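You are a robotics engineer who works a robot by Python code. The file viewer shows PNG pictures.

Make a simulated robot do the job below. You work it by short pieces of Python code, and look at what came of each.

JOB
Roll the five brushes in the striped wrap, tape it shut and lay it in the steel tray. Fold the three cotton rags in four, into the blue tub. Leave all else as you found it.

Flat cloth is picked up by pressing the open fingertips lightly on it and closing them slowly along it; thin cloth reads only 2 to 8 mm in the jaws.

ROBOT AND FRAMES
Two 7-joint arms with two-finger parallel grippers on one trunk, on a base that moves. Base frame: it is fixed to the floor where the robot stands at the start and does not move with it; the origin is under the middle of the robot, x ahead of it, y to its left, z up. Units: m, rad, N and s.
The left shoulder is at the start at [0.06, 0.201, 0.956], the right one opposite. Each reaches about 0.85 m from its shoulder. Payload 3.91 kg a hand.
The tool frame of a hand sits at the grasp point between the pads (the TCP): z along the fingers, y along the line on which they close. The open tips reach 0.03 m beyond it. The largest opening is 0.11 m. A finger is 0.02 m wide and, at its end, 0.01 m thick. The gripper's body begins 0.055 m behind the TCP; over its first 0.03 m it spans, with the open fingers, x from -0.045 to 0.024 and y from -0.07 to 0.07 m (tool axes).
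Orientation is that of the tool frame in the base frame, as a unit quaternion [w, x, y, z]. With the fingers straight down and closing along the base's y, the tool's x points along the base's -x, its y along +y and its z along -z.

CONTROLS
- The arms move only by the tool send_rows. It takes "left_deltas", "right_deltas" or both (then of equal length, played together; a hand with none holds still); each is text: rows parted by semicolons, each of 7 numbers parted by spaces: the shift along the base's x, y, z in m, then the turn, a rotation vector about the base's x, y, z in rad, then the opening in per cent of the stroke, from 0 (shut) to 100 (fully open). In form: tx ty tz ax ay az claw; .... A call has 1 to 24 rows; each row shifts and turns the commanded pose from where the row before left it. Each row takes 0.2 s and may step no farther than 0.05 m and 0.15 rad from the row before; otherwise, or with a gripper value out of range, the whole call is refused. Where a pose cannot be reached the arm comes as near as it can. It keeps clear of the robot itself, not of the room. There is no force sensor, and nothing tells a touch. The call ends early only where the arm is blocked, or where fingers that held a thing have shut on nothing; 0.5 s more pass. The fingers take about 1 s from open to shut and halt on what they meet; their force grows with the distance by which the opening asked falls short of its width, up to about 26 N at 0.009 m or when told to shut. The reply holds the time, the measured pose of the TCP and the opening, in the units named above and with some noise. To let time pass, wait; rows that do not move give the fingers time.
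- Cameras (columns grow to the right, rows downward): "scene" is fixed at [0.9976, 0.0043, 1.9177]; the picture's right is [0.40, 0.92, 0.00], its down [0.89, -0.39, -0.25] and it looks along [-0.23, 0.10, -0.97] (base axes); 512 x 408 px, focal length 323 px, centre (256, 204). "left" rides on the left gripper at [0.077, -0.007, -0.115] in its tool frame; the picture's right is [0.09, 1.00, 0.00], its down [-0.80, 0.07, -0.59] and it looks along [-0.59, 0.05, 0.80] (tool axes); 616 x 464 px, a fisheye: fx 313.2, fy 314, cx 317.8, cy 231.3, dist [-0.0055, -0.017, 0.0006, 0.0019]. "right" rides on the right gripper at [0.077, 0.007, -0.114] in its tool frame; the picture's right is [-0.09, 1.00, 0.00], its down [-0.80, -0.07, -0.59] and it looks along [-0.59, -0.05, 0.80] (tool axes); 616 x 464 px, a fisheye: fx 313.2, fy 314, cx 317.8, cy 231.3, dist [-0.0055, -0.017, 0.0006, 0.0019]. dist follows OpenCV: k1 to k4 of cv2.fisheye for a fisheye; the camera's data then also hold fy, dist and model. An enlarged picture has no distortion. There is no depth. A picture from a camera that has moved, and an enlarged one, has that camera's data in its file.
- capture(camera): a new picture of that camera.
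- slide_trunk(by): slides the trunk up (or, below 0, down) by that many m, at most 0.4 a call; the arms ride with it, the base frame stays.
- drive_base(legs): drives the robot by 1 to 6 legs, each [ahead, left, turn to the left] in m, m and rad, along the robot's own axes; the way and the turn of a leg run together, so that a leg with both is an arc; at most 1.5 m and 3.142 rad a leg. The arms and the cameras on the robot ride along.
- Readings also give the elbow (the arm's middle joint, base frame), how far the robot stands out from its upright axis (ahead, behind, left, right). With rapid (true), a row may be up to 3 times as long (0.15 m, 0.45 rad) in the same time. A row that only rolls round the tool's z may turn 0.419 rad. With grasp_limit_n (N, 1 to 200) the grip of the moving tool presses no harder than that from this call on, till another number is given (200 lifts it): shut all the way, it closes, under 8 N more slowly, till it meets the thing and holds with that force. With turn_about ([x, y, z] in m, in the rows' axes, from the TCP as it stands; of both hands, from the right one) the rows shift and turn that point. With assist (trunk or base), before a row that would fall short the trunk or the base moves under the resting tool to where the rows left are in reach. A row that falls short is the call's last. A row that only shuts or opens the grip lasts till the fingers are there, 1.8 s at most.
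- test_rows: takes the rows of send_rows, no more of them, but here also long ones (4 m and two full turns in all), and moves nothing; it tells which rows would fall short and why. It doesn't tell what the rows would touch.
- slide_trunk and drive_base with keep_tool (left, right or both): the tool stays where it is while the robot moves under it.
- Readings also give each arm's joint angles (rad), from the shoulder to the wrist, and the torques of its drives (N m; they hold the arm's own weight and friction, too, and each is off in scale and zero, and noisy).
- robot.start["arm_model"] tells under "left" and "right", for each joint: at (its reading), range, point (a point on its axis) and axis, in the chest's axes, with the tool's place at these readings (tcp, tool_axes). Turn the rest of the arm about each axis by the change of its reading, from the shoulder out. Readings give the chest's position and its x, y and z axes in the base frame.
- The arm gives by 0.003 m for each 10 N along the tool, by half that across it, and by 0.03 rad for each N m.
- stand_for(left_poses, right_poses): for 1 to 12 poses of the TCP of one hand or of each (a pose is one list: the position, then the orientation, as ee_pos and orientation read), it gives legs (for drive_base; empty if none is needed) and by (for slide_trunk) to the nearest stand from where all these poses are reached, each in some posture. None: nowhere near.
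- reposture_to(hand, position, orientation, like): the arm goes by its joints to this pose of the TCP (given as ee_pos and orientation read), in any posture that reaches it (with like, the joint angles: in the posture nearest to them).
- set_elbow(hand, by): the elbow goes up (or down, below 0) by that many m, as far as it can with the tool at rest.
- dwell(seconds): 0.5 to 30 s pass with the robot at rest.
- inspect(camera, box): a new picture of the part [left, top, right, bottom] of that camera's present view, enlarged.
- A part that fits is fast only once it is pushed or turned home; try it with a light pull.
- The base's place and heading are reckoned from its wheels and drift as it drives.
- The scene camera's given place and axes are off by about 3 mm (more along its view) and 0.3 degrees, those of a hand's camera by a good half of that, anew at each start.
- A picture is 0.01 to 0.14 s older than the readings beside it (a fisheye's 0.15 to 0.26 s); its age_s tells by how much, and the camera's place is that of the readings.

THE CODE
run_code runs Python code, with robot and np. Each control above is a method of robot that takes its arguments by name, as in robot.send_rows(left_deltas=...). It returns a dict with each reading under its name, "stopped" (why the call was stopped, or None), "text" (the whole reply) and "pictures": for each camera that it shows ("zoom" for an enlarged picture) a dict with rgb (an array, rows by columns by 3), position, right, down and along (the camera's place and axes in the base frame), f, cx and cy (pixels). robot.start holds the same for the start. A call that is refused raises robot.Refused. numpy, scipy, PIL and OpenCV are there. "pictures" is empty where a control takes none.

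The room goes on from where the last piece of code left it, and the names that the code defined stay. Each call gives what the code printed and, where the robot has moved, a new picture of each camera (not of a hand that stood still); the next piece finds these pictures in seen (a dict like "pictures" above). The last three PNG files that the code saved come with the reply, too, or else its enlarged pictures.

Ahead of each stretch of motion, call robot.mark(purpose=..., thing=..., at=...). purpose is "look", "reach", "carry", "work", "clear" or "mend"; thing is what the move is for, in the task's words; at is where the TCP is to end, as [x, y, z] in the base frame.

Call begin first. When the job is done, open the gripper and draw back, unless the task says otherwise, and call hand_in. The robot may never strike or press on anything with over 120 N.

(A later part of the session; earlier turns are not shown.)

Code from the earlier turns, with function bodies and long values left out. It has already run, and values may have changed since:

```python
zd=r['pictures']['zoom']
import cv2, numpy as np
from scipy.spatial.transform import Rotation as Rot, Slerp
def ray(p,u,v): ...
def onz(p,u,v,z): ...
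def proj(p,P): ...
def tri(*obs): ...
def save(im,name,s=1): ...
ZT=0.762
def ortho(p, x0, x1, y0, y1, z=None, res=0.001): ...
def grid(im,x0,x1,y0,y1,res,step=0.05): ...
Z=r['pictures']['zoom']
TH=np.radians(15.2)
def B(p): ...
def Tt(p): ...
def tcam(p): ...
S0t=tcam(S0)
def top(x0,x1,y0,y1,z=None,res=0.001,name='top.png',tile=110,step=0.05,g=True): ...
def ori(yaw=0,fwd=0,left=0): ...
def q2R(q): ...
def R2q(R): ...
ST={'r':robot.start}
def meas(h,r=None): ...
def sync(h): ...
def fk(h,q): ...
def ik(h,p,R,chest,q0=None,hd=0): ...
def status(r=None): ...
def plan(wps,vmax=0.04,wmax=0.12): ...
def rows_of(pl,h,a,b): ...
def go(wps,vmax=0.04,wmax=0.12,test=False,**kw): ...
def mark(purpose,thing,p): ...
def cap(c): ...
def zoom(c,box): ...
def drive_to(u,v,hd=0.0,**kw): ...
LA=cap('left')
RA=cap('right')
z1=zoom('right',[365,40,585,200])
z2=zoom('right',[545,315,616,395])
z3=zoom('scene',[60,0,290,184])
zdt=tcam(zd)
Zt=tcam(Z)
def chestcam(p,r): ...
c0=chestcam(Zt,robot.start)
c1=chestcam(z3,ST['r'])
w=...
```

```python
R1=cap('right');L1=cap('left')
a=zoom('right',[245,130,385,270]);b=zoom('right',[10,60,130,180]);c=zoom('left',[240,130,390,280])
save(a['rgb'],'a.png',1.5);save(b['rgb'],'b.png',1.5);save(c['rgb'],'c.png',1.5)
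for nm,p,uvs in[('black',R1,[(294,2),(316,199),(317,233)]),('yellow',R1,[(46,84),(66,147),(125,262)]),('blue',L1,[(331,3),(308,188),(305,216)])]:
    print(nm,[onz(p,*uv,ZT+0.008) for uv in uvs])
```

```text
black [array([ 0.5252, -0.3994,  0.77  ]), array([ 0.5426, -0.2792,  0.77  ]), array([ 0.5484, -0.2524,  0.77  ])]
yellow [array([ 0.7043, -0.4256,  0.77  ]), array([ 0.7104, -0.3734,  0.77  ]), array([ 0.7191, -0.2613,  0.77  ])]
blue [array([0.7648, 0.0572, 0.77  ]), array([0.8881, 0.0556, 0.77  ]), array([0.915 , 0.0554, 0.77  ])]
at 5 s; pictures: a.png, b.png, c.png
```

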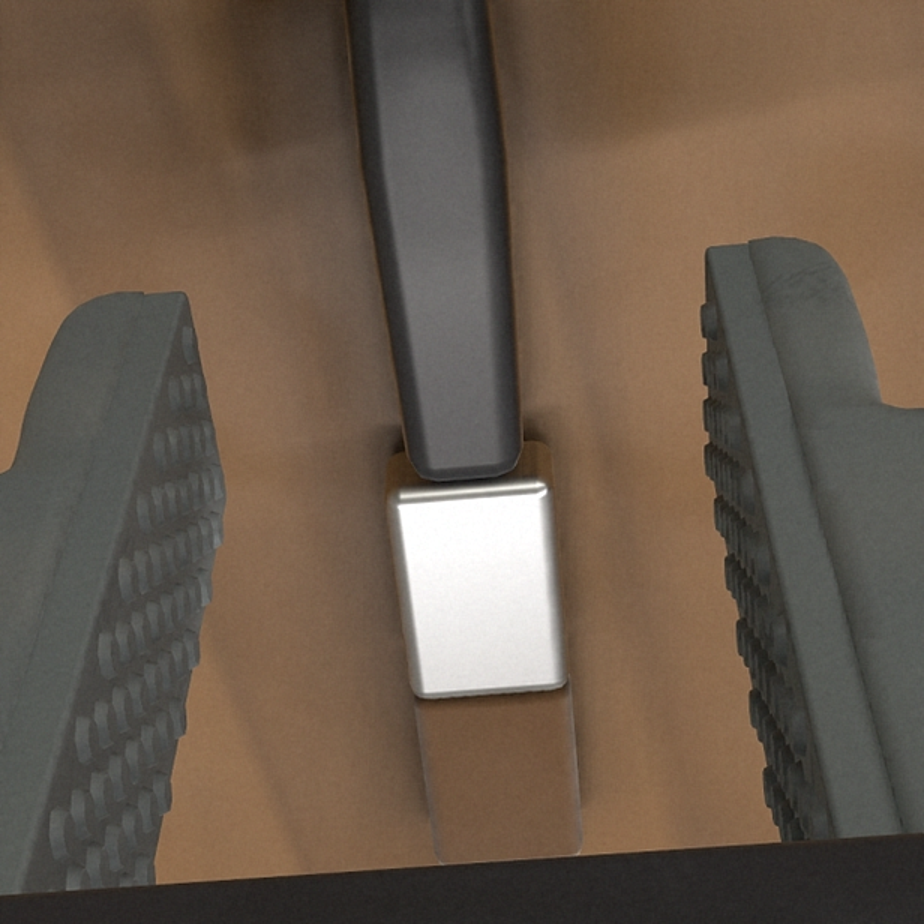

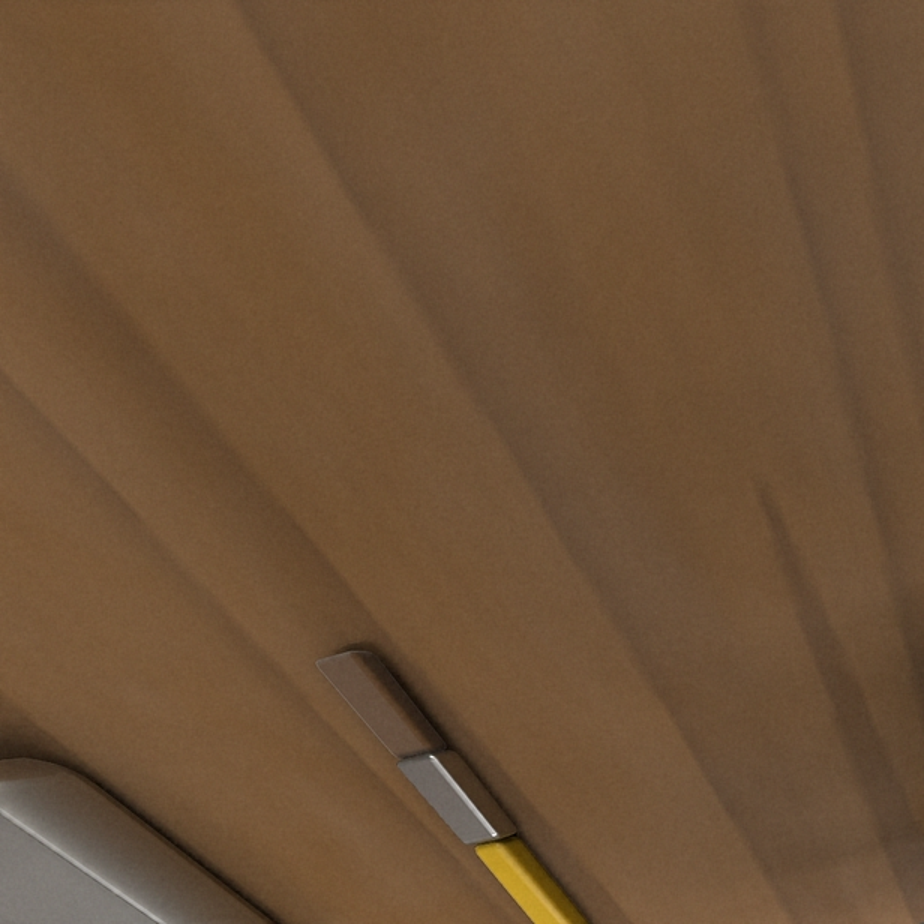

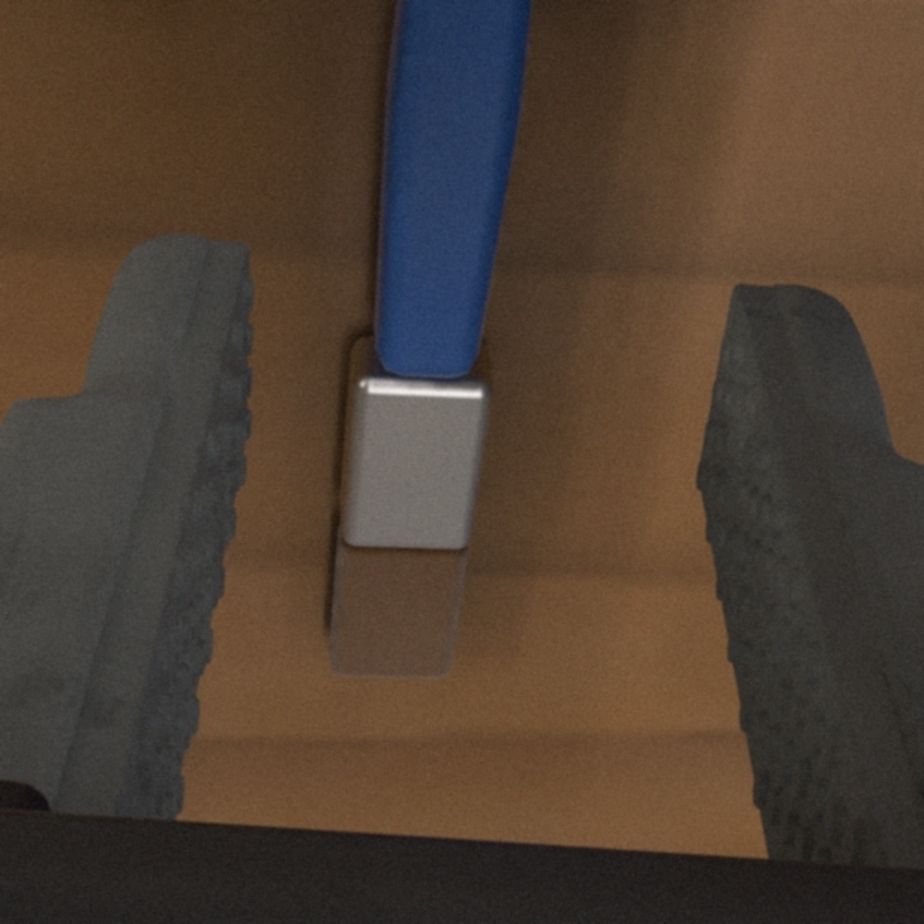

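```python
for A_,B_ in[((399,493),(371,571)),((546,485),(387,524)),((418,696),(440,576)),((566,687),(463,527)),((438,863),(505,581)),((580,855),(532,531))]:
    print(*tri((a,A_[0]/1.5,A_[1]/1.5),(z1,B_[0]/1.5,B_[1]/1.5)))
print('ferrule bottom corner',onz(a,543/1.5,441/1.5,ZT),onz(a,392/1.5,453/1.5,ZT))
def ncc_height(p1,p2,box,zs):
    out=[]
    for z in zs:
        i1,m1=ortho(p1,*box,z,0.0005);i2,m2=ortho(p2,*box,z,0.0005)
        g=[]
        for i in(i1,i2):
            f=cv2.cvtColor(i,cv2.COLOR_RGB2GRAY).astype(np.float32);g.append(cv2.GaussianBlur(f,(0,0),1.5)-cv2.GaussianBlur(f,(0,0),10))
        m=m1&m2;out.append(np.corrcoef(g[0][m],g[1][m])[0,1])
    return np.array(out)
zs=np.arange(0.754,0.769,0.001)
for box in[(0.56,0.66,-0.46,-0.38),(0.45,0.51,-0.45,-0.35),(0.57,0.66,-0.40,-0.33)]:
    n=ncc_height(RA,R1,box,zs);print(zs[n.argmax()],n.round(2))
n=ncc_height(RA,LA,(0.52,0.72,-0.16,-0.02),zs);print('wrap',zs[n.argmax()],n.round(2))
```

```text
[ 0.5517 -0.2755  0.7642] [0.0006, 0.0006]
[ 0.5369 -0.2697  0.7574] [0.0015, 0.0015]
[ 0.5573 -0.2451  0.7595] [0.0006, 0.0006]
[ 0.5397 -0.2442  0.7614] [0.001, 0.001]
[ 0.5604 -0.2219  0.763 ] [0.0007, 0.0007]
[ 0.5429 -0.2198  0.7636] [0.001, 0.001]
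ferrule bottom corner [ 0.5353 -0.2762  0.762 ] [ 0.5513 -0.2786  0.762 ]
0.754 [0.16 0.16 0.16 0.16 0.16 0.16 0.16 0.16 0.16 0.16 0.16 0.16 0.16 0.16 0.16 0.15]
0.755 [ 0.2   0.2   0.2   0.19  0.18  0.16  0.15  0.13  0.1   0.08  0.06  0.04  0.01 -0.   -0.01 -0.01]
0.769 [0.22 0.23 0.23 0.24 0.24 0.25 0.25 0.25 0.25 0.25 0.25 0.26 0.26 0.26 0.26 0.26]
wrap 0.76 [ 0.11  0.03 -0.17 -0.43 -0.37  0.26  0.87  0.58 -0.19 -0.5  -0.29 -0.01  0.11  0.08 -0.09 -0.37]
at 5 s; pictures: none, as the robot has not moved
```

```python
ZT=0.760
mark('reach','black and blue brushes',(0.5395,-0.305,0.7915))
go({'right':[((0.5395,-0.305,0.7915),ori(81.8),0.032,3),(None,None,0.0)],
    'left':[((0.855,0.055,0.793),ori(-0.7,10,3),0.032,3),(None,None,0.0)]},grasp_limit_n=15)
status()
```

```text
left p [0.8539 0.0547 0.7933] err [-1.1 -0.3  0.3] rerr [0.1 0.2 0.1] w 0.0129 q [-0.18  1.23 -0.01  0.69 -0.46  1.15  0.3 ] tq [-8.01, -16.69, 1.09, -4.95, -0.07, -0.22, -0.07]
right p [ 0.5386 -0.3043  0.7925] err [-0.9  0.7  1. ] rerr [ 0.1  0.2 -0.1] w 0.0129 q [ 0.26  0.43  0.21  2.1  -0.69  0.73 -0.94] tq [-3.41, -11.73, 2.84, -3.55, 0.03, -0.04, -0.06]
chest [ 0.1582 -0.0625  0.9555] hd 0.0147 t 8.5 stopped None
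at 9 s; pictures: scene, right, left
```

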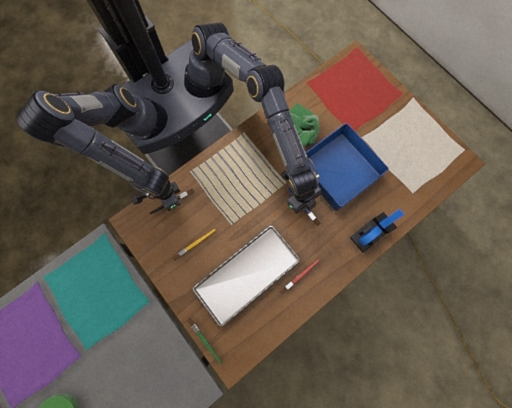

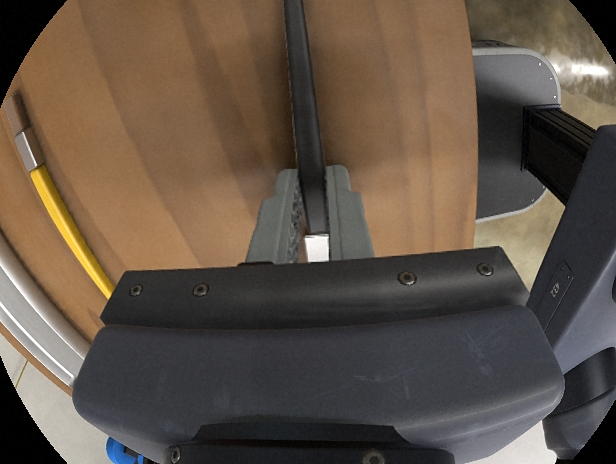

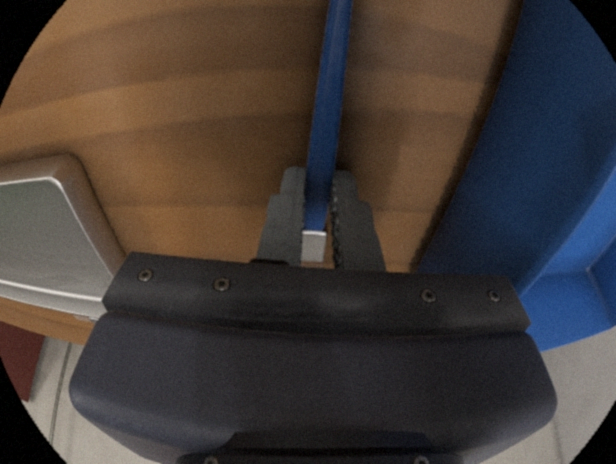

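```python
mark('carry','black brush',(0.665,-0.053,0.795))
go({'right':[((0.548,-0.29,0.83),ori(83),None,2),((0.62,-0.14,0.85),ori(88),None),((0.665,-0.055,0.82),ori(90),None),((0.665,-0.053,0.795),ori(90),None,2),(None,None,0.03)],
    'left':[((0.845,0.052,0.84),ori(-3,10,2),None),((0.77,0.075,0.895),ori(-40,7,-5),None),((0.69,0.115,0.895),ori(-72,2,-9),None),((0.675,0.115,0.885),ori(-84,1,-10),None),None]})
status()
```

```text
left p [0.6736 0.1149 0.8859] err [-1.4 -0.1  0.9] rerr [-0.3  0.2  0.2] w 0.0129 q [ 0.19  0.61  0.42  1.51 -0.46  1.12 -1.1 ] tq [-6.43, -11.62, 4.35, -4.79, 0.1, -0.14, 0.03]
right p [ 0.6643 -0.0521  0.796 ] err [-0.7  0.9  1. ] rerr [ 0.   0.3 -0.2] w 0.0299 q [-0.24  0.98  0.32  1.42 -0.68  1.06 -0.69] tq [-5.52, -17.16, 4.02, -4.66, 0.01, -0.05, -0.03]
chest [ 0.1581 -0.0614  0.9553] hd 0.0147 t 13.0 stopped None
at 13 s; pictures: scene, right, left
```

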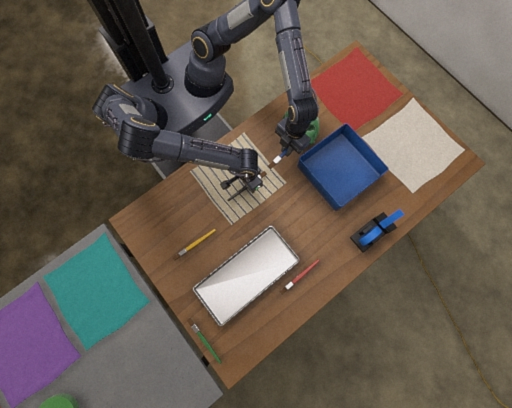

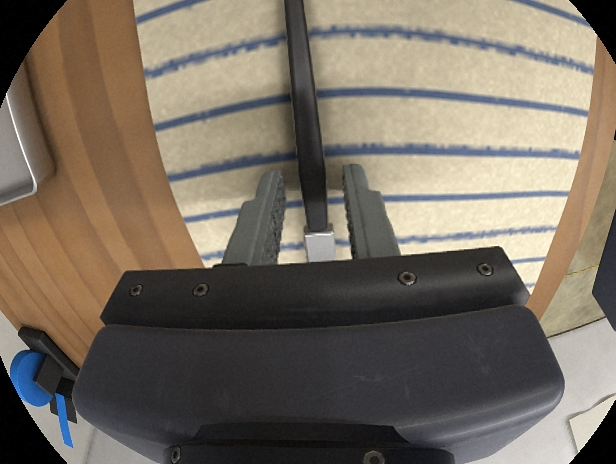

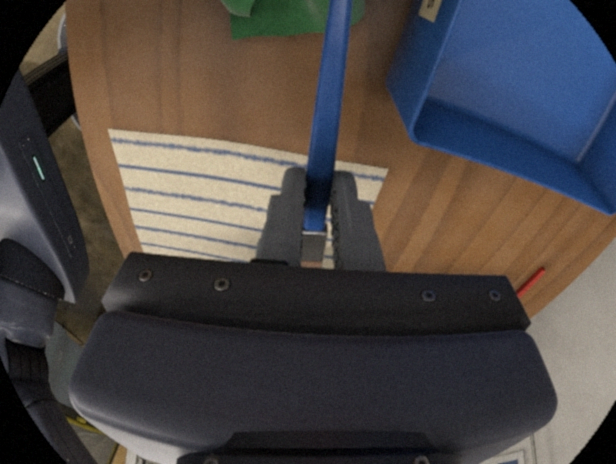

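```python
mark('carry','blue brush',(0.651,-0.064,0.806))
go({'right':[((0.667,-0.065,0.835),None,0.033,2),((0.70,-0.26,0.85),ori(87),0.04),((0.712,-0.345,0.83),ori(86),0.04),((0.713,-0.347,0.818),ori(86),0.04),None],
    'left':[((0.673,0.11,0.883),ori(-86,1,-10),None),((0.655,-0.02,0.85),ori(-90.5,0,-10),None),((0.651,-0.064,0.818),ori(-90.5,0,-10),None),((0.651,-0.064,0.8055),None,None),(None,None,0.026)]})
status()
R1=cap('right')
```

```text
left p [ 0.6498 -0.064   0.8068] err [-1.2 -0.   1.3] rerr [-0.1  0.2  0.2] w 0.0258 q [-0.15  0.9   0.37  1.53 -0.58  0.91 -0.79] tq [-6.32, -13.01, 4.57, -3.91, 0.07, -0.2, -0.02]
right p [ 0.7123 -0.3468  0.819 ] err [-0.7  0.2  1. ] rerr [0.1 0.2 0.4] w 0.0398 q [ 0.31  0.75  0.31  1.37 -0.63  1.11 -1.27] tq [-5.07, -16.73, 3.88, -5.2, 0.05, 0.02, -0.1]
chest [ 0.1583 -0.0625  0.956 ] hd 0.0147 t 16.7 stopped None
at 17 s; pictures: scene, right, left
```

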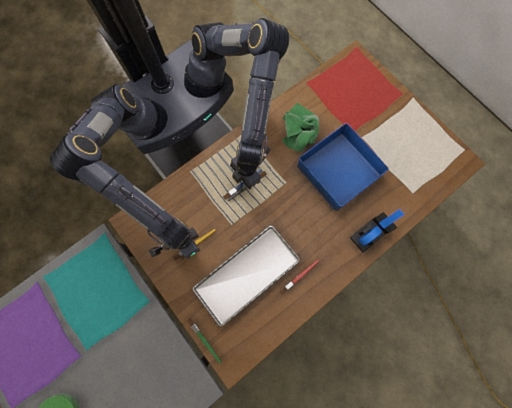

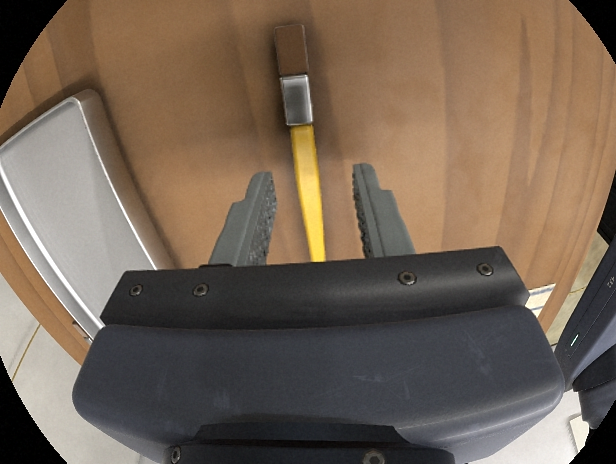

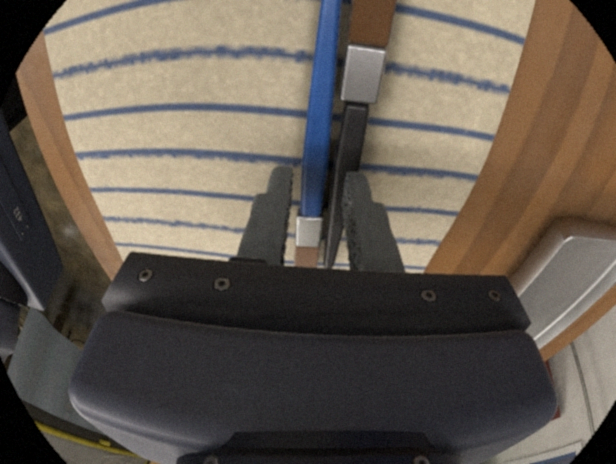

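```python
print([onz(R1,*uv,ZT+0.009) for uv in[(289,26),(299,124),(317,258)]])
L1=cap('left');print('blue',[onz(L1,*uv,ZT+0.011) for uv in[(331,3),(309,217),(307,246)]],'black',[onz(L1,*uv,ZT+0.011) for uv in[(373,3),(357,102),(330,260)]])
mark('reach','yellow brush',(0.7135,-0.347,0.7905))
go({'right':[((0.7135,-0.347,0.80),ori(86),0.036,2),((0.7135,-0.347,0.7905),ori(86),0.032,2),(None,None,0.0)],
    'left':[((0.651,-0.058,0.84),None,0.028),((0.63,0.08,0.875),ori(-90,0,-4),0.035),None]})
status()
```

```text
[array([ 0.7135, -0.429 ,  0.769 ]), array([ 0.7176, -0.3755,  0.769 ]), array([ 0.7225, -0.2802,  0.769 ])]
blue [array([0.648, 0.021, 0.771]), array([ 0.647 , -0.0997,  0.771 ]), array([ 0.6473, -0.1264,  0.771 ])] black [array([0.6649, 0.0233, 0.771 ]), array([ 0.6644, -0.0241,  0.771 ]), array([ 0.6641, -0.1398,  0.771 ])]
left p [0.6293 0.0801 0.8762] err [-0.7  0.1  1.2] rerr [0.2 0.1 0.1] w 0.036 q [ 0.06  0.57  0.37  1.68 -0.54  1.07 -1.01] tq [-5.39, -11.02, 3.85, -4.32, 0.04, -0.13, -0.02]
right p [ 0.7126 -0.3461  0.792 ] err [-0.9  0.9  1.5] rerr [0.4 0.  0.2] w 0.0133 q [ 0.32  0.79  0.3   1.38 -0.65  1.05 -1.26] tq [-5.01, -17.5, 3.84, -4.79, 0.11, 0.03, -0.07]
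chest [ 0.1581 -0.0622  0.956 ] hd 0.0147 t 19.6 stopped None
at 20 s; pictures: scene, right, left
```

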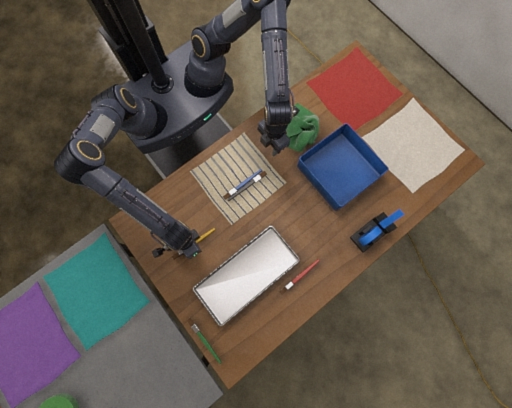

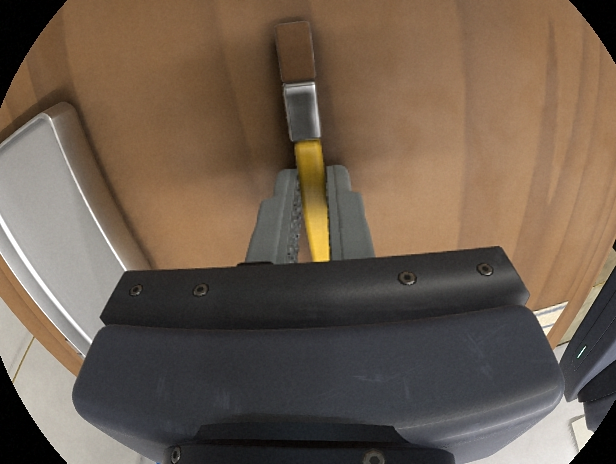

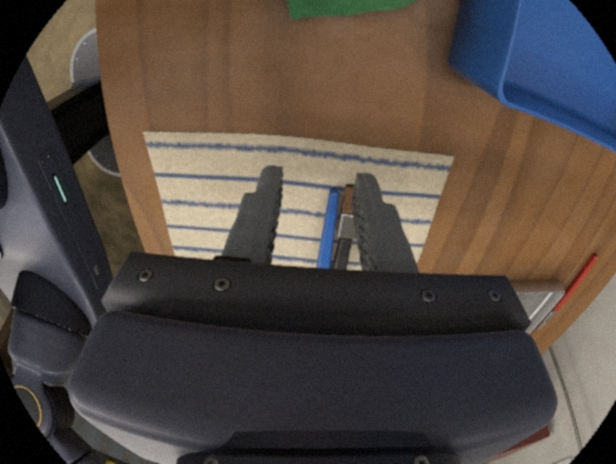

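```python
mark('carry','yellow brush',(0.6325,-0.069,0.803))
go({'right':[((0.708,-0.335,0.83),ori(86.3),None,2),((0.655,-0.15,0.85),ori(88),None),((0.6325,-0.07,0.82),ori(89),None),((0.6325,-0.069,0.803),ori(89),None,2),(None,None,0.026)]})
status();R1=cap('right')
mark('clear','yellow brush',(0.635,-0.09,0.84))
go({'right':[((0.633,-0.075,0.83),None,0.03,2),((0.635,-0.13,0.845),ori(80),0.036)]})
R2=cap('right');a=zoom('right',[230,90,410,270]);save(a['rgb'],'a.png',1.3)
```

```text
left p [0.6293 0.0807 0.8761] err [-0.7  0.7  1.1] rerr [0.  0.1 0.1] w 0.036 q [ 0.06  0.57  0.37  1.68 -0.54  1.08 -1.01] tq [-5.63, -10.9, 3.97, -4.04, 0.03, -0.11, 0.01]
right p [ 0.6314 -0.0689  0.8042] err [-1.1  0.1  1.2] rerr [ 0.2 -0.  -0.1] w 0.0258 q [-0.22  0.88  0.33  1.58 -0.69  1.   -0.62] tq [-4.82, -15.76, 4.29, -4.32, 0.1, -0.1, -0.1]
chest [ 0.158  -0.0616  0.9558] hd 0.0147 t 23.5 stopped None
at 25 s; pictures: scene, right, a.png
```

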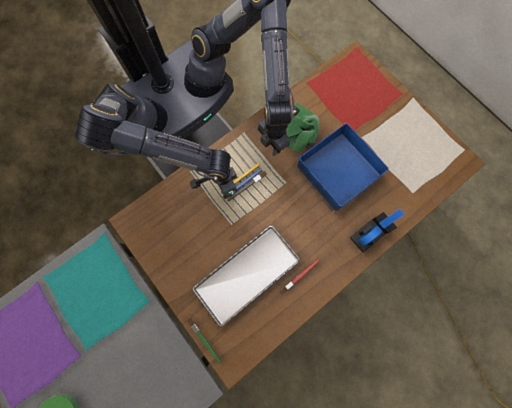

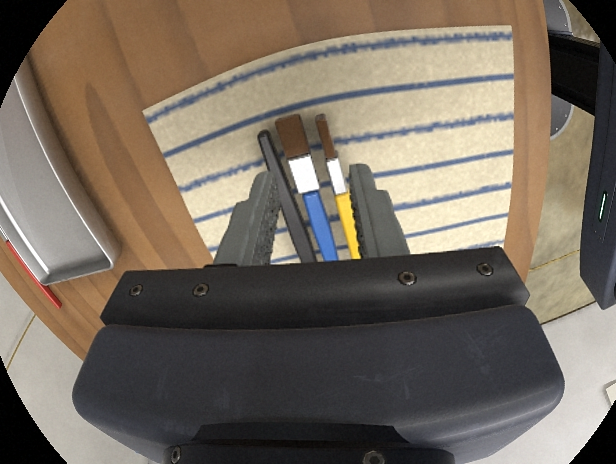

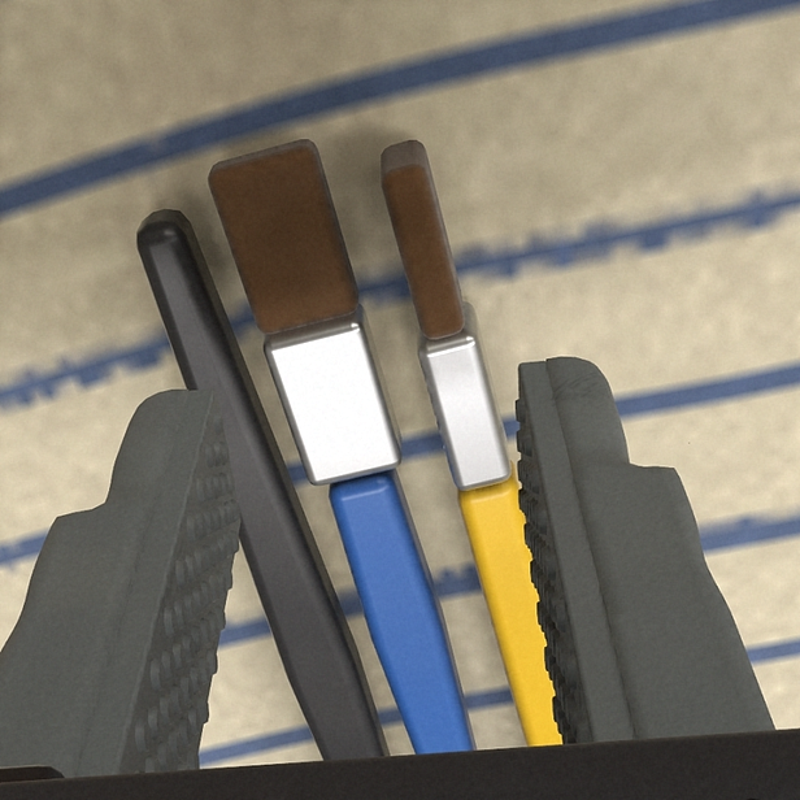

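```python
mark('reach','green brush',(0.81,-0.13,0.985))
ST['r']=robot.slide_trunk(by=0.14)
r=drive_to(0.335,-0.075);status()
RB=cap('right');LB=cap('left')
```

```text
left p [0.8069 0.0563 1.0174] err [0. 0. 0.] rerr [0. 0. 0.] w 0.036 q [ 0.07  0.56  0.4   1.68 -0.55  1.08 -1.  ] tq [-5.61, -10.19, 3.41, -4.36, -0.01, -0.09, -0.08]
right p [ 0.8087 -0.1539  0.9872] err [0. 0. 0.] rerr [0. 0. 0.] w 0.0364 q [-0.13  0.71  0.33  1.64 -0.62  1.05 -0.62] tq [-4.46, -13.71, 3.29, -5.15, -0.1, -0.02, -0.08]
chest [ 0.3349 -0.0782  1.095 ] hd -0.0053 t 28.5 stopped None
at 29 s; pictures: scene, right, left
```

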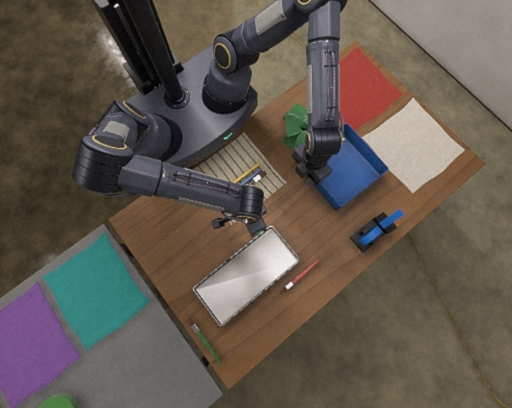

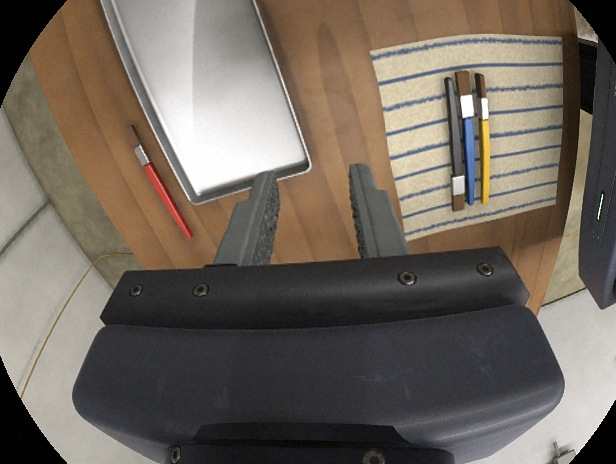

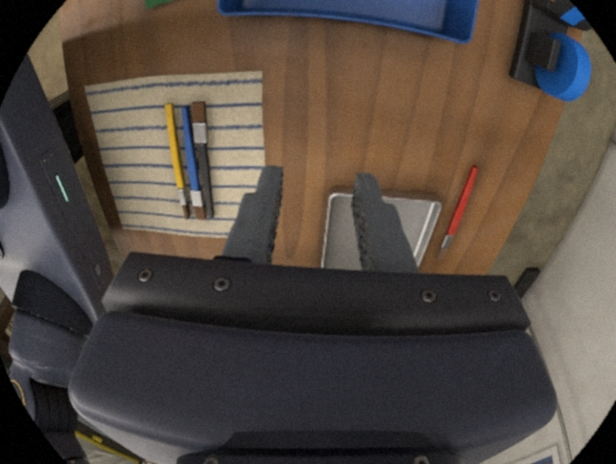

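```python
print('red tail',*tri((RB,191,237),(LB,475,168)),'junction',*tri((RB,146,165),(LB,450,236)))
print('red R',[onz(RB,*uv,ZT+0.005) for uv in[(191,237),(146,165),(133,126)]])
print('wrap R',[onz(RB,*uv,ZT+0.001) for uv in[(371,52),(562,37),(555,204)]])
print('wrap L',[onz(LB,*uv,ZT+0.001) for uv in[(85,86),(262,71),(122,229)]])
print('black',[onz(RB,*uv,ZT+0.009) for uv in[(448,79),(459,209)]],'blue',[onz(RB,*uv,ZT+0.009) for uv in[(462,72),(471,204)]],'yel',[onz(RB,*uv,ZT+0.012) for uv in[(480,75),(485,204)]])
c=Tt(ST['r']['chest position'])
for R in[ori(90,5,15),ori(90,8,10),ori(90,3,20),ori(90,10,20)]:
    print(ik('right',(1.03,-0.135,0.792),R,c))
```

```text
red tail [ 1.0317 -0.0304  0.7698] [0.0003, 0.0003] junction [ 1.0328 -0.1532  0.774 ] [0.0007, 0.0007]
red R [array([ 1.0348, -0.0276,  0.765 ]), array([ 1.0405, -0.1511,  0.765 ]), array([ 1.031 , -0.2057,  0.765 ])]
wrap R [array([ 0.7396, -0.1926,  0.761 ]), array([ 0.478, -0.192,  0.761]), array([0.4794, 0.068 , 0.761 ])]
wrap L [array([0.4788, 0.0696, 0.761 ]), array([0.7403, 0.0664, 0.761 ]), array([ 0.4738, -0.1918,  0.761 ])]
black [array([ 0.6623, -0.1493,  0.769 ]), array([0.6618, 0.0266, 0.769 ])] blue [array([ 0.6439, -0.1551,  0.769 ]), array([0.6435, 0.0231, 0.769 ])] yel [array([ 0.6228, -0.1497,  0.772 ]), array([0.6228, 0.0263, 0.772 ])]
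(array([ 0.009 ,  1.5874,  0.4245,  0.4423, -0.5818,  1.0883, -1.3507]), 0.0001)
(array([-0.0148,  1.5456,  0.3662,  0.5437, -0.6519,  1.0064, -1.2513]), 0.0001)
(array([ 0.0291,  1.6247,  0.476 ,  0.3565, -0.5212,  1.1521, -1.4329]), 0.0002)
(array([ 0.0911,  1.5145,  0.4748,  0.6443, -0.5966,  0.895 , -1.3458]), 0.0001)
at 29 s; pictures: none, as the robot has not moved
```

```python
mark('reach','red brush',(1.031,-0.130,0.825))
w={'right':[((0.98,-0.135,0.90),ori(88,5,8),0.032),((1.031,-0.130,0.825),ori(90,5,10),0.032)]}
go(w,test=True);go(w);status();R1=cap('right')
```

```text
9 rows: every row is in reach
left p [0.8089 0.0566 1.0163] err [ 2.   0.3 -1.1] rerr [0.  0.2 0.1] w 0.036 q [ 0.07  0.57  0.4   1.68 -0.55  1.08 -1.  ] tq [-5.59, -10.69, 3.86, -4.18, 0.01, -0.15, 0.0]
right p [ 1.0331 -0.13    0.8236] err [ 2.1 -0.  -1.4] rerr [0.1 0.3 0. ] w 0.0333 q [-0.06  1.54  0.38  0.44 -0.62  1.16 -1.28] tq [-7.16, -22.17, 2.42, -4.63, 0.14, -0.22, -0.04]
chest [ 0.3366 -0.0781  1.0951] hd -0.0053 t 31.4 stopped None
at 31 s; pictures: scene, right
```

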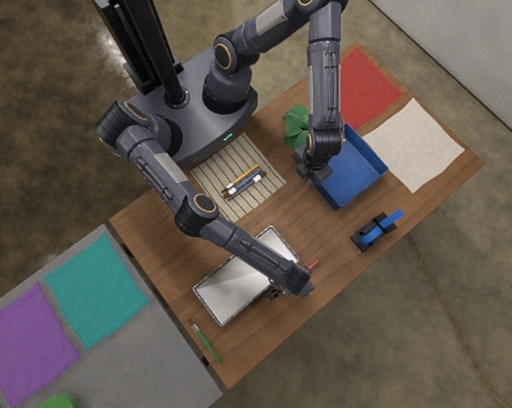

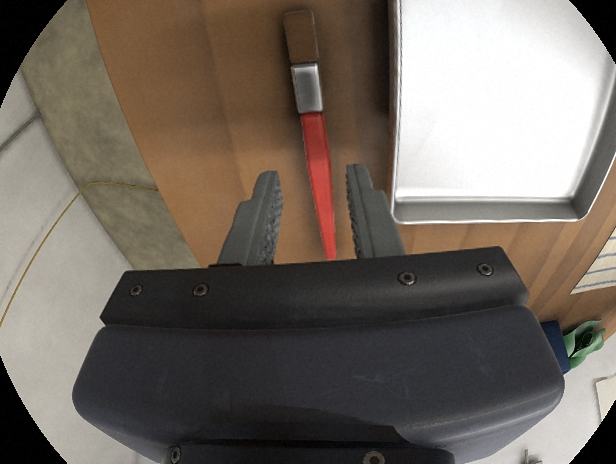

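```python
P=[onz(R1,*uv,ZT+0.008) for uv in[(297,11),(311,113),(331,258)]];print(P)
ub=np.interp(-0.125,[P[1][1],P[2][1]],[P[1][0],P[2][0]]);yaw=90-np.degrees(np.arctan2(P[2][0]-P[0][0],P[2][1]-P[0][1]));print(ub,yaw)
assert abs(ub-1.034)<0.006
p=np.array([ub-0.0024-0.002,-0.130,0.7945])
mark('reach','red brush',p)
go({'right':[(p,ori(yaw,5,10),0.027,3),(None,None,0.0)]});status()
```

```text
[array([ 1.0383, -0.2102,  0.768 ]), array([ 1.0377, -0.1542,  0.768 ]), array([ 1.0354, -0.0312,  0.768 ])]
1.0371622780064658 90.93144977413606
left p [0.8089 0.0567 1.0163] err [ 2.   0.4 -1.1] rerr [0.  0.2 0.1] w 0.036 q [ 0.07  0.57  0.4   1.68 -0.55  1.08 -1.  ] tq [-5.51, -10.93, 3.78, -4.25, 0.02, -0.11, -0.01]
right p [ 1.0344 -0.1296  0.7936] err [ 1.6  0.4 -0.9] rerr [-0.   0.2 -0.1] w 0.0133 q [-0.06  1.62  0.38  0.35 -0.62  1.15 -1.33] tq [-7.36, -21.65, 2.25, -4.79, 0.19, -0.19, -0.05]
chest [ 0.3366 -0.078   1.0951] hd -0.0053 t 33.8 stopped None
at 34 s; pictures: scene, right
```

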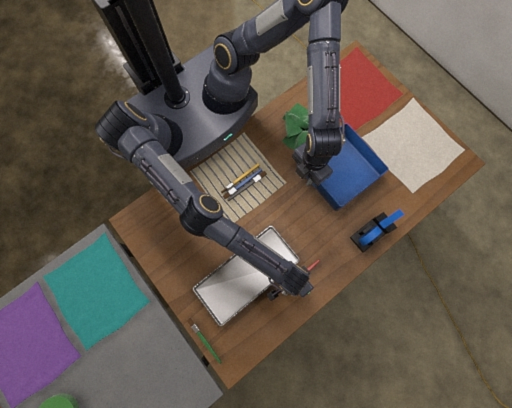

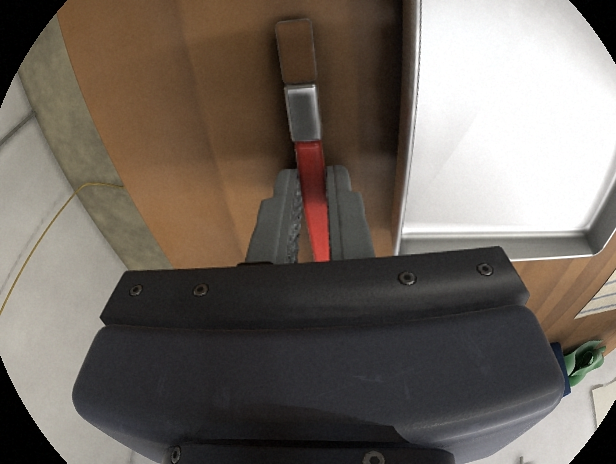

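```python
mark('carry','red brush',(0.652,-0.071,0.807))
w={'right':[((1.022,-0.129,0.838),None,None,2),((0.88,-0.105,0.865),ori(90,3,10),None),((0.68,-0.074,0.85),ori(90,0,10),None),((0.652,-0.071,0.822),ori(90,0,10),None),((0.652,-0.071,0.807),None,None,2),(None,None,0.024)]}
go(w,test=True);go(w);status();R1=cap('right')
```

```text
16 rows: every row is in reach
left p [0.8089 0.0569 1.0163] err [ 2.   0.6 -1.1] rerr [0.  0.2 0.1] w 0.036 q [ 0.07  0.57  0.39  1.68 -0.55  1.08 -1.  ] tq [-5.63, -10.79, 4.16, -4.4, 0.03, -0.14, 0.0]
right p [ 0.6532 -0.0714  0.8065] err [ 1.2 -0.4 -0.5] rerr [-0.2  0.2 -0.3] w 0.0241 q [-0.54  1.04 -0.06  2.1  -0.87  0.13 -0.2 ] tq [-3.68, -13.27, 1.85, -1.73, -0.03, -0.32, -0.09]
chest [ 0.3359 -0.0778  1.0948] hd -0.0053 t 38.1 stopped None
at 38 s; pictures: scene, right
```

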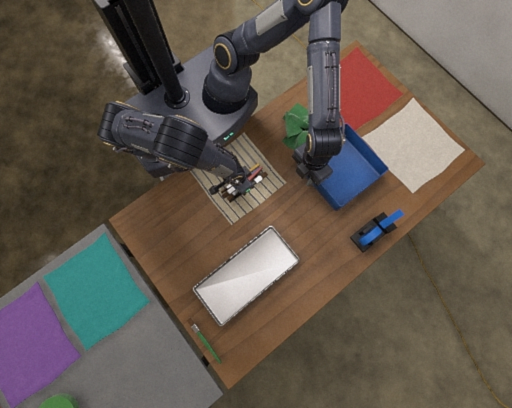

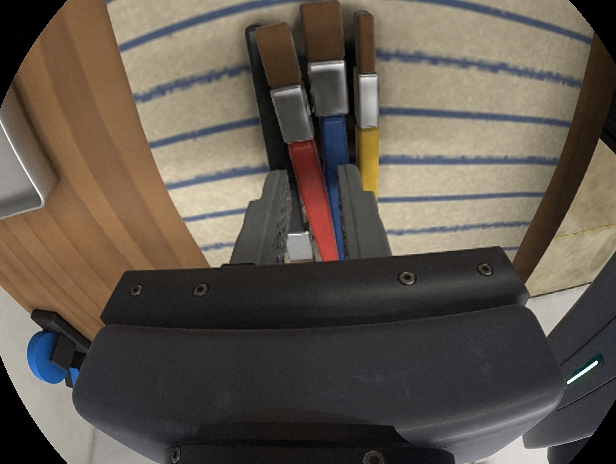

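```python
mark('reach','green brush',(0.979,-0.503,0.83))
w={'right':[((0.654,-0.076,0.84),None,0.026,2),((0.76,-0.25,0.89),ori(52,6,6),0.034),((0.95,-0.48,0.87),ori(8,11,0),0.036),((0.979,-0.503,0.83),ori(0,12,0),0.036)]}
go(w,test=True,wmax=0.14);go(w,wmax=0.14);status();R1=cap('right')
```

```text
18 rows: every row is in reach
left p [0.8086 0.0557 1.0165] err [ 1.7 -0.6 -0.9] rerr [ 0.1  0.2 -0. ] w 0.036 q [ 0.07  0.57  0.39  1.68 -0.55  1.08 -1.  ] tq [-5.61, -10.52, 3.95, -4.22, 0.0, -0.05, -0.05]
right p [ 0.9801 -0.5038  0.8287] err [ 1.1 -0.8 -1.3] rerr [0.1 0.3 0.1] w 0.034 q [ 0.4   1.13  0.01  0.86 -0.32  0.84 -0.26] tq [-6.43, -20.32, 2.04, -6.02, 0.0, -0.32, -0.08]
chest [ 0.3362 -0.079   1.0959] hd -0.0053 t 42.5 stopped None
at 42 s; pictures: scene, right
```

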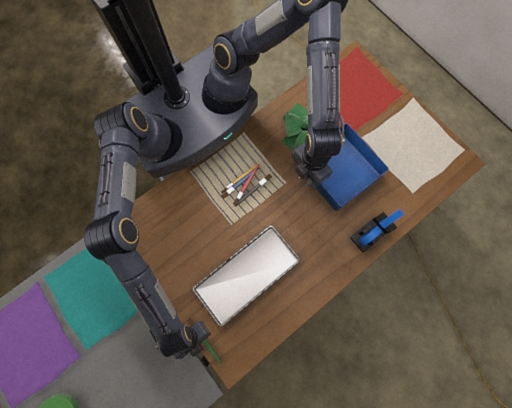

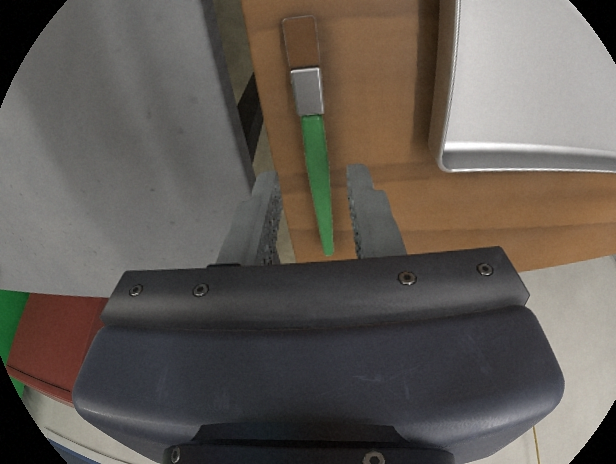

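```python
print([onz(R1,*uv,ZT+0.008) for uv in[(299,16),(313,115),(329,254)]])
t=top(0.54,0.78,-0.22,0.10,z=ZT+0.007,res=0.0004,name='a.png',tile=90,step=0.02)
b=zoom('left',[130,70,270,240]);save(b['rgb'],'b.png',1.4)
```

```text
[array([ 0.9041, -0.5052,  0.768 ]), array([ 0.9605, -0.5038,  0.768 ]), array([ 1.0847, -0.5024,  0.768 ])]
at 42 s; pictures: a.png, b.png
```

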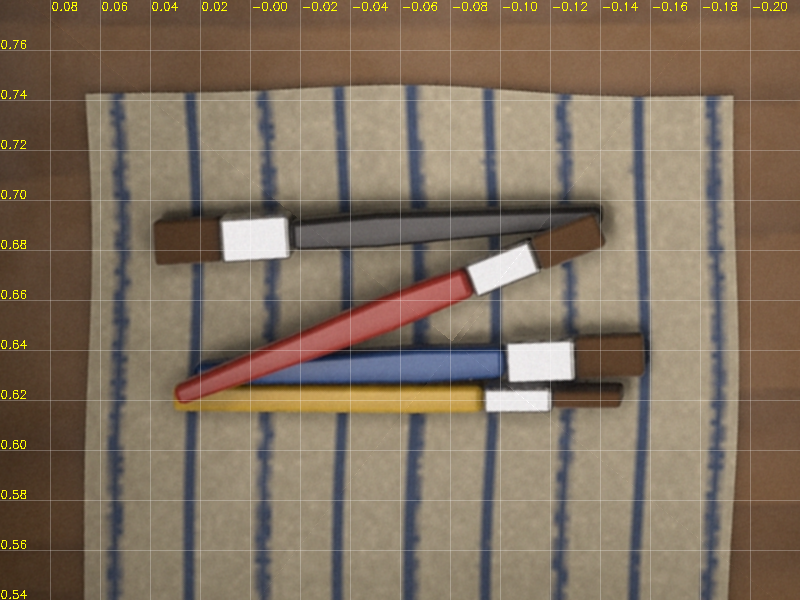

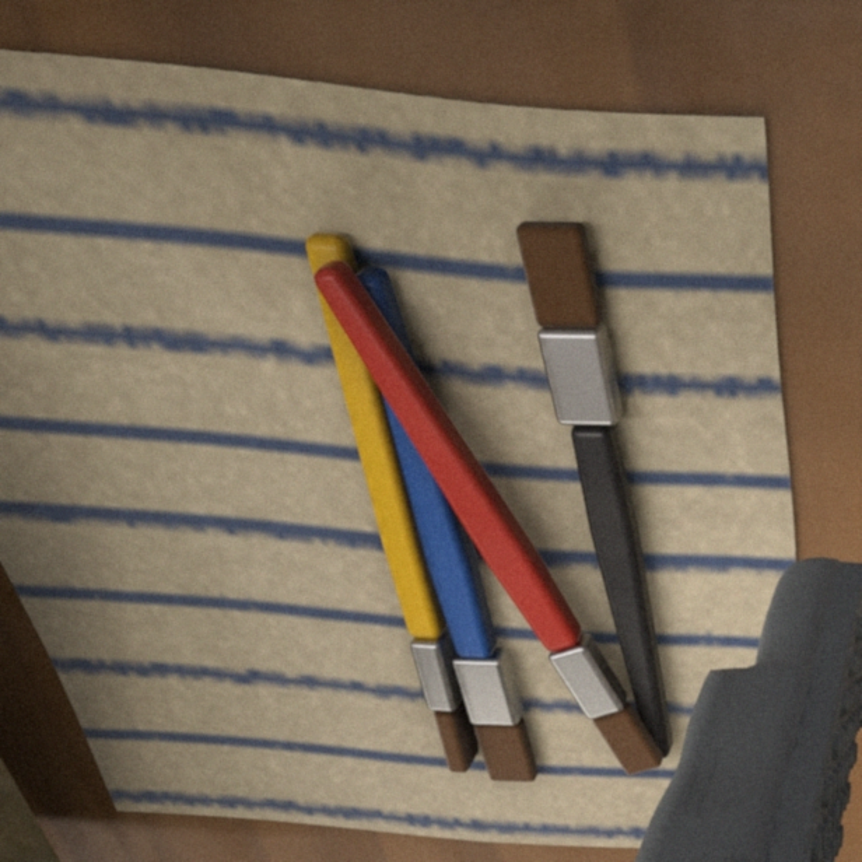

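```python
p=np.array([0.979,-0.5028,0.7935])
mark('reach','green brush',p)
go({'right':[(p,ori(0.8,12,0),0.03,3),(None,None,0.0)]});status()
assert ST['r']['right_width']>0.01
mark('carry','green brush',(0.80,-0.28,0.99))
go({'right':[((0.975,-0.495,0.84),None,None,2),((0.90,-0.40,0.93),ori(35,10,7),None),((0.85,-0.29,0.99),ori(65,5,11),None)]},wmax=0.14)
r=drive_to(0.16,-0.062);status()
```

```text
left p [0.8089 0.0557 1.0164] err [ 2.  -0.6 -1. ] rerr [0.1 0.2 0.1] w 0.036 q [ 0.07  0.57  0.39  1.68 -0.55  1.08 -1.  ] tq [-5.34, -11.02, 3.99, -4.37, 0.03, -0.14, 0.02]
right p [ 0.9803 -0.5025  0.7924] err [ 1.3  0.3 -1.1] rerr [-0.1 -0.  -0.2] w 0.0129 q [ 0.42  1.21  0.    0.83 -0.33  0.79 -0.28] tq [-6.63, -21.4, 1.83, -5.41, 0.01, -0.29, -0.03]
chest [ 0.3364 -0.0791  1.0959] hd -0.0053 t 45.4 stopped None
left p [0.6357 0.0784 1.0166] err [0. 0. 0.] rerr [0. 0. 0.] w 0.036 q [ 0.07  0.57  0.39  1.68 -0.55  1.08 -1.  ] tq [-5.55, -10.41, 3.95, -4.48, -0.01, -0.13, -0.04]
right p [ 0.6813 -0.267   0.9897] err [0. 0. 0.] rerr [0. 0. 0.] w 0.0129 q [ 0.25  0.6   0.32  1.61 -0.43  0.92 -0.89] tq [-4.59, -14.27, 3.89, -5.1, 0.13, -0.25, -0.02]
chest [ 0.164  -0.0597  1.0959] hd 0.0027 t 49.9 stopped None
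at 50 s; pictures: scene, right, left
```

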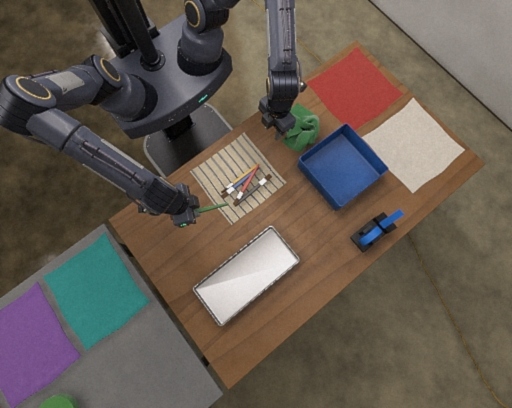

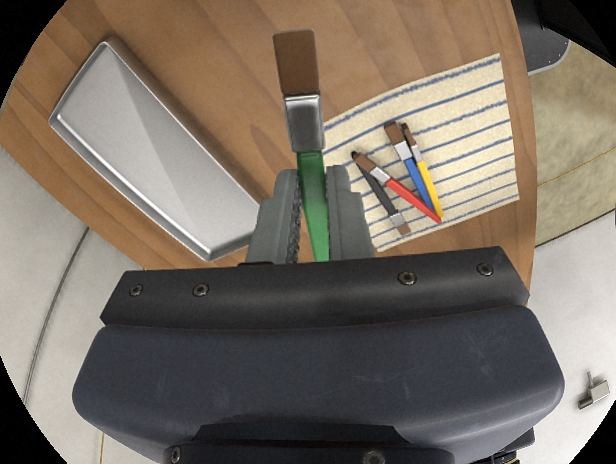

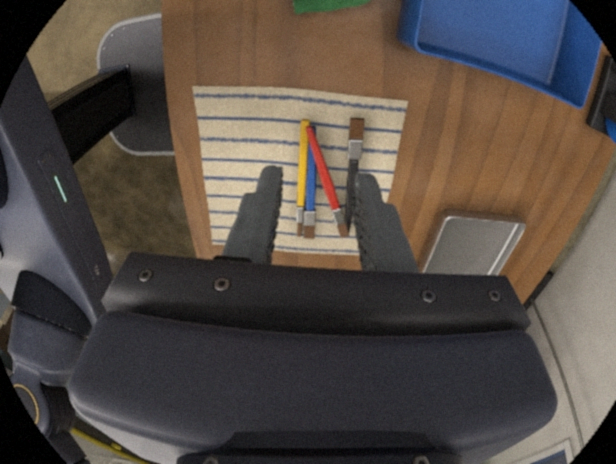

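```python
R1=cap('right');L1=cap('left')
a=zoom('left',[180,70,420,270]);b=zoom('right',[320,40,540,260])
mark('carry','green brush',(0.68,-0.267,0.86))
ST['r']=robot.slide_trunk(by=-0.13)
for h in('left','right'):sync(h)
status()
def hview(p,box,z,name,res=0.0004,step=0.02):
    im,m=ortho(p,*box,z,res);im[~m]=0;save(grid(im,*box,res,step),name)
hview(a,(0.46,0.78,-0.22,0.10),ZT+0.006,'a.png');hview(b,(0.46,0.78,-0.22,0.10),ZT+0.006,'b.png')
```

```text
left p [0.636  0.0784 0.8871] err [0. 0. 0.] rerr [0. 0. 0.] w 0.036 q [ 0.07  0.57  0.39  1.68 -0.55  1.08 -1.  ] tq [-5.49, -10.61, 3.79, -4.05, -0.05, -0.19, 0.03]
right p [ 0.6814 -0.2667  0.8599] err [0. 0. 0.] rerr [0. 0. 0.] w 0.0129 q [ 0.25  0.6   0.32  1.61 -0.43  0.92 -0.89] tq [-4.51, -14.56, 3.63, -4.79, 0.07, -0.32, -0.02]
chest [ 0.1643 -0.0598  0.9659] hd 0.0027 t 52.0 stopped None
at 52 s; pictures: scene, right, left, a.png, b.png
```

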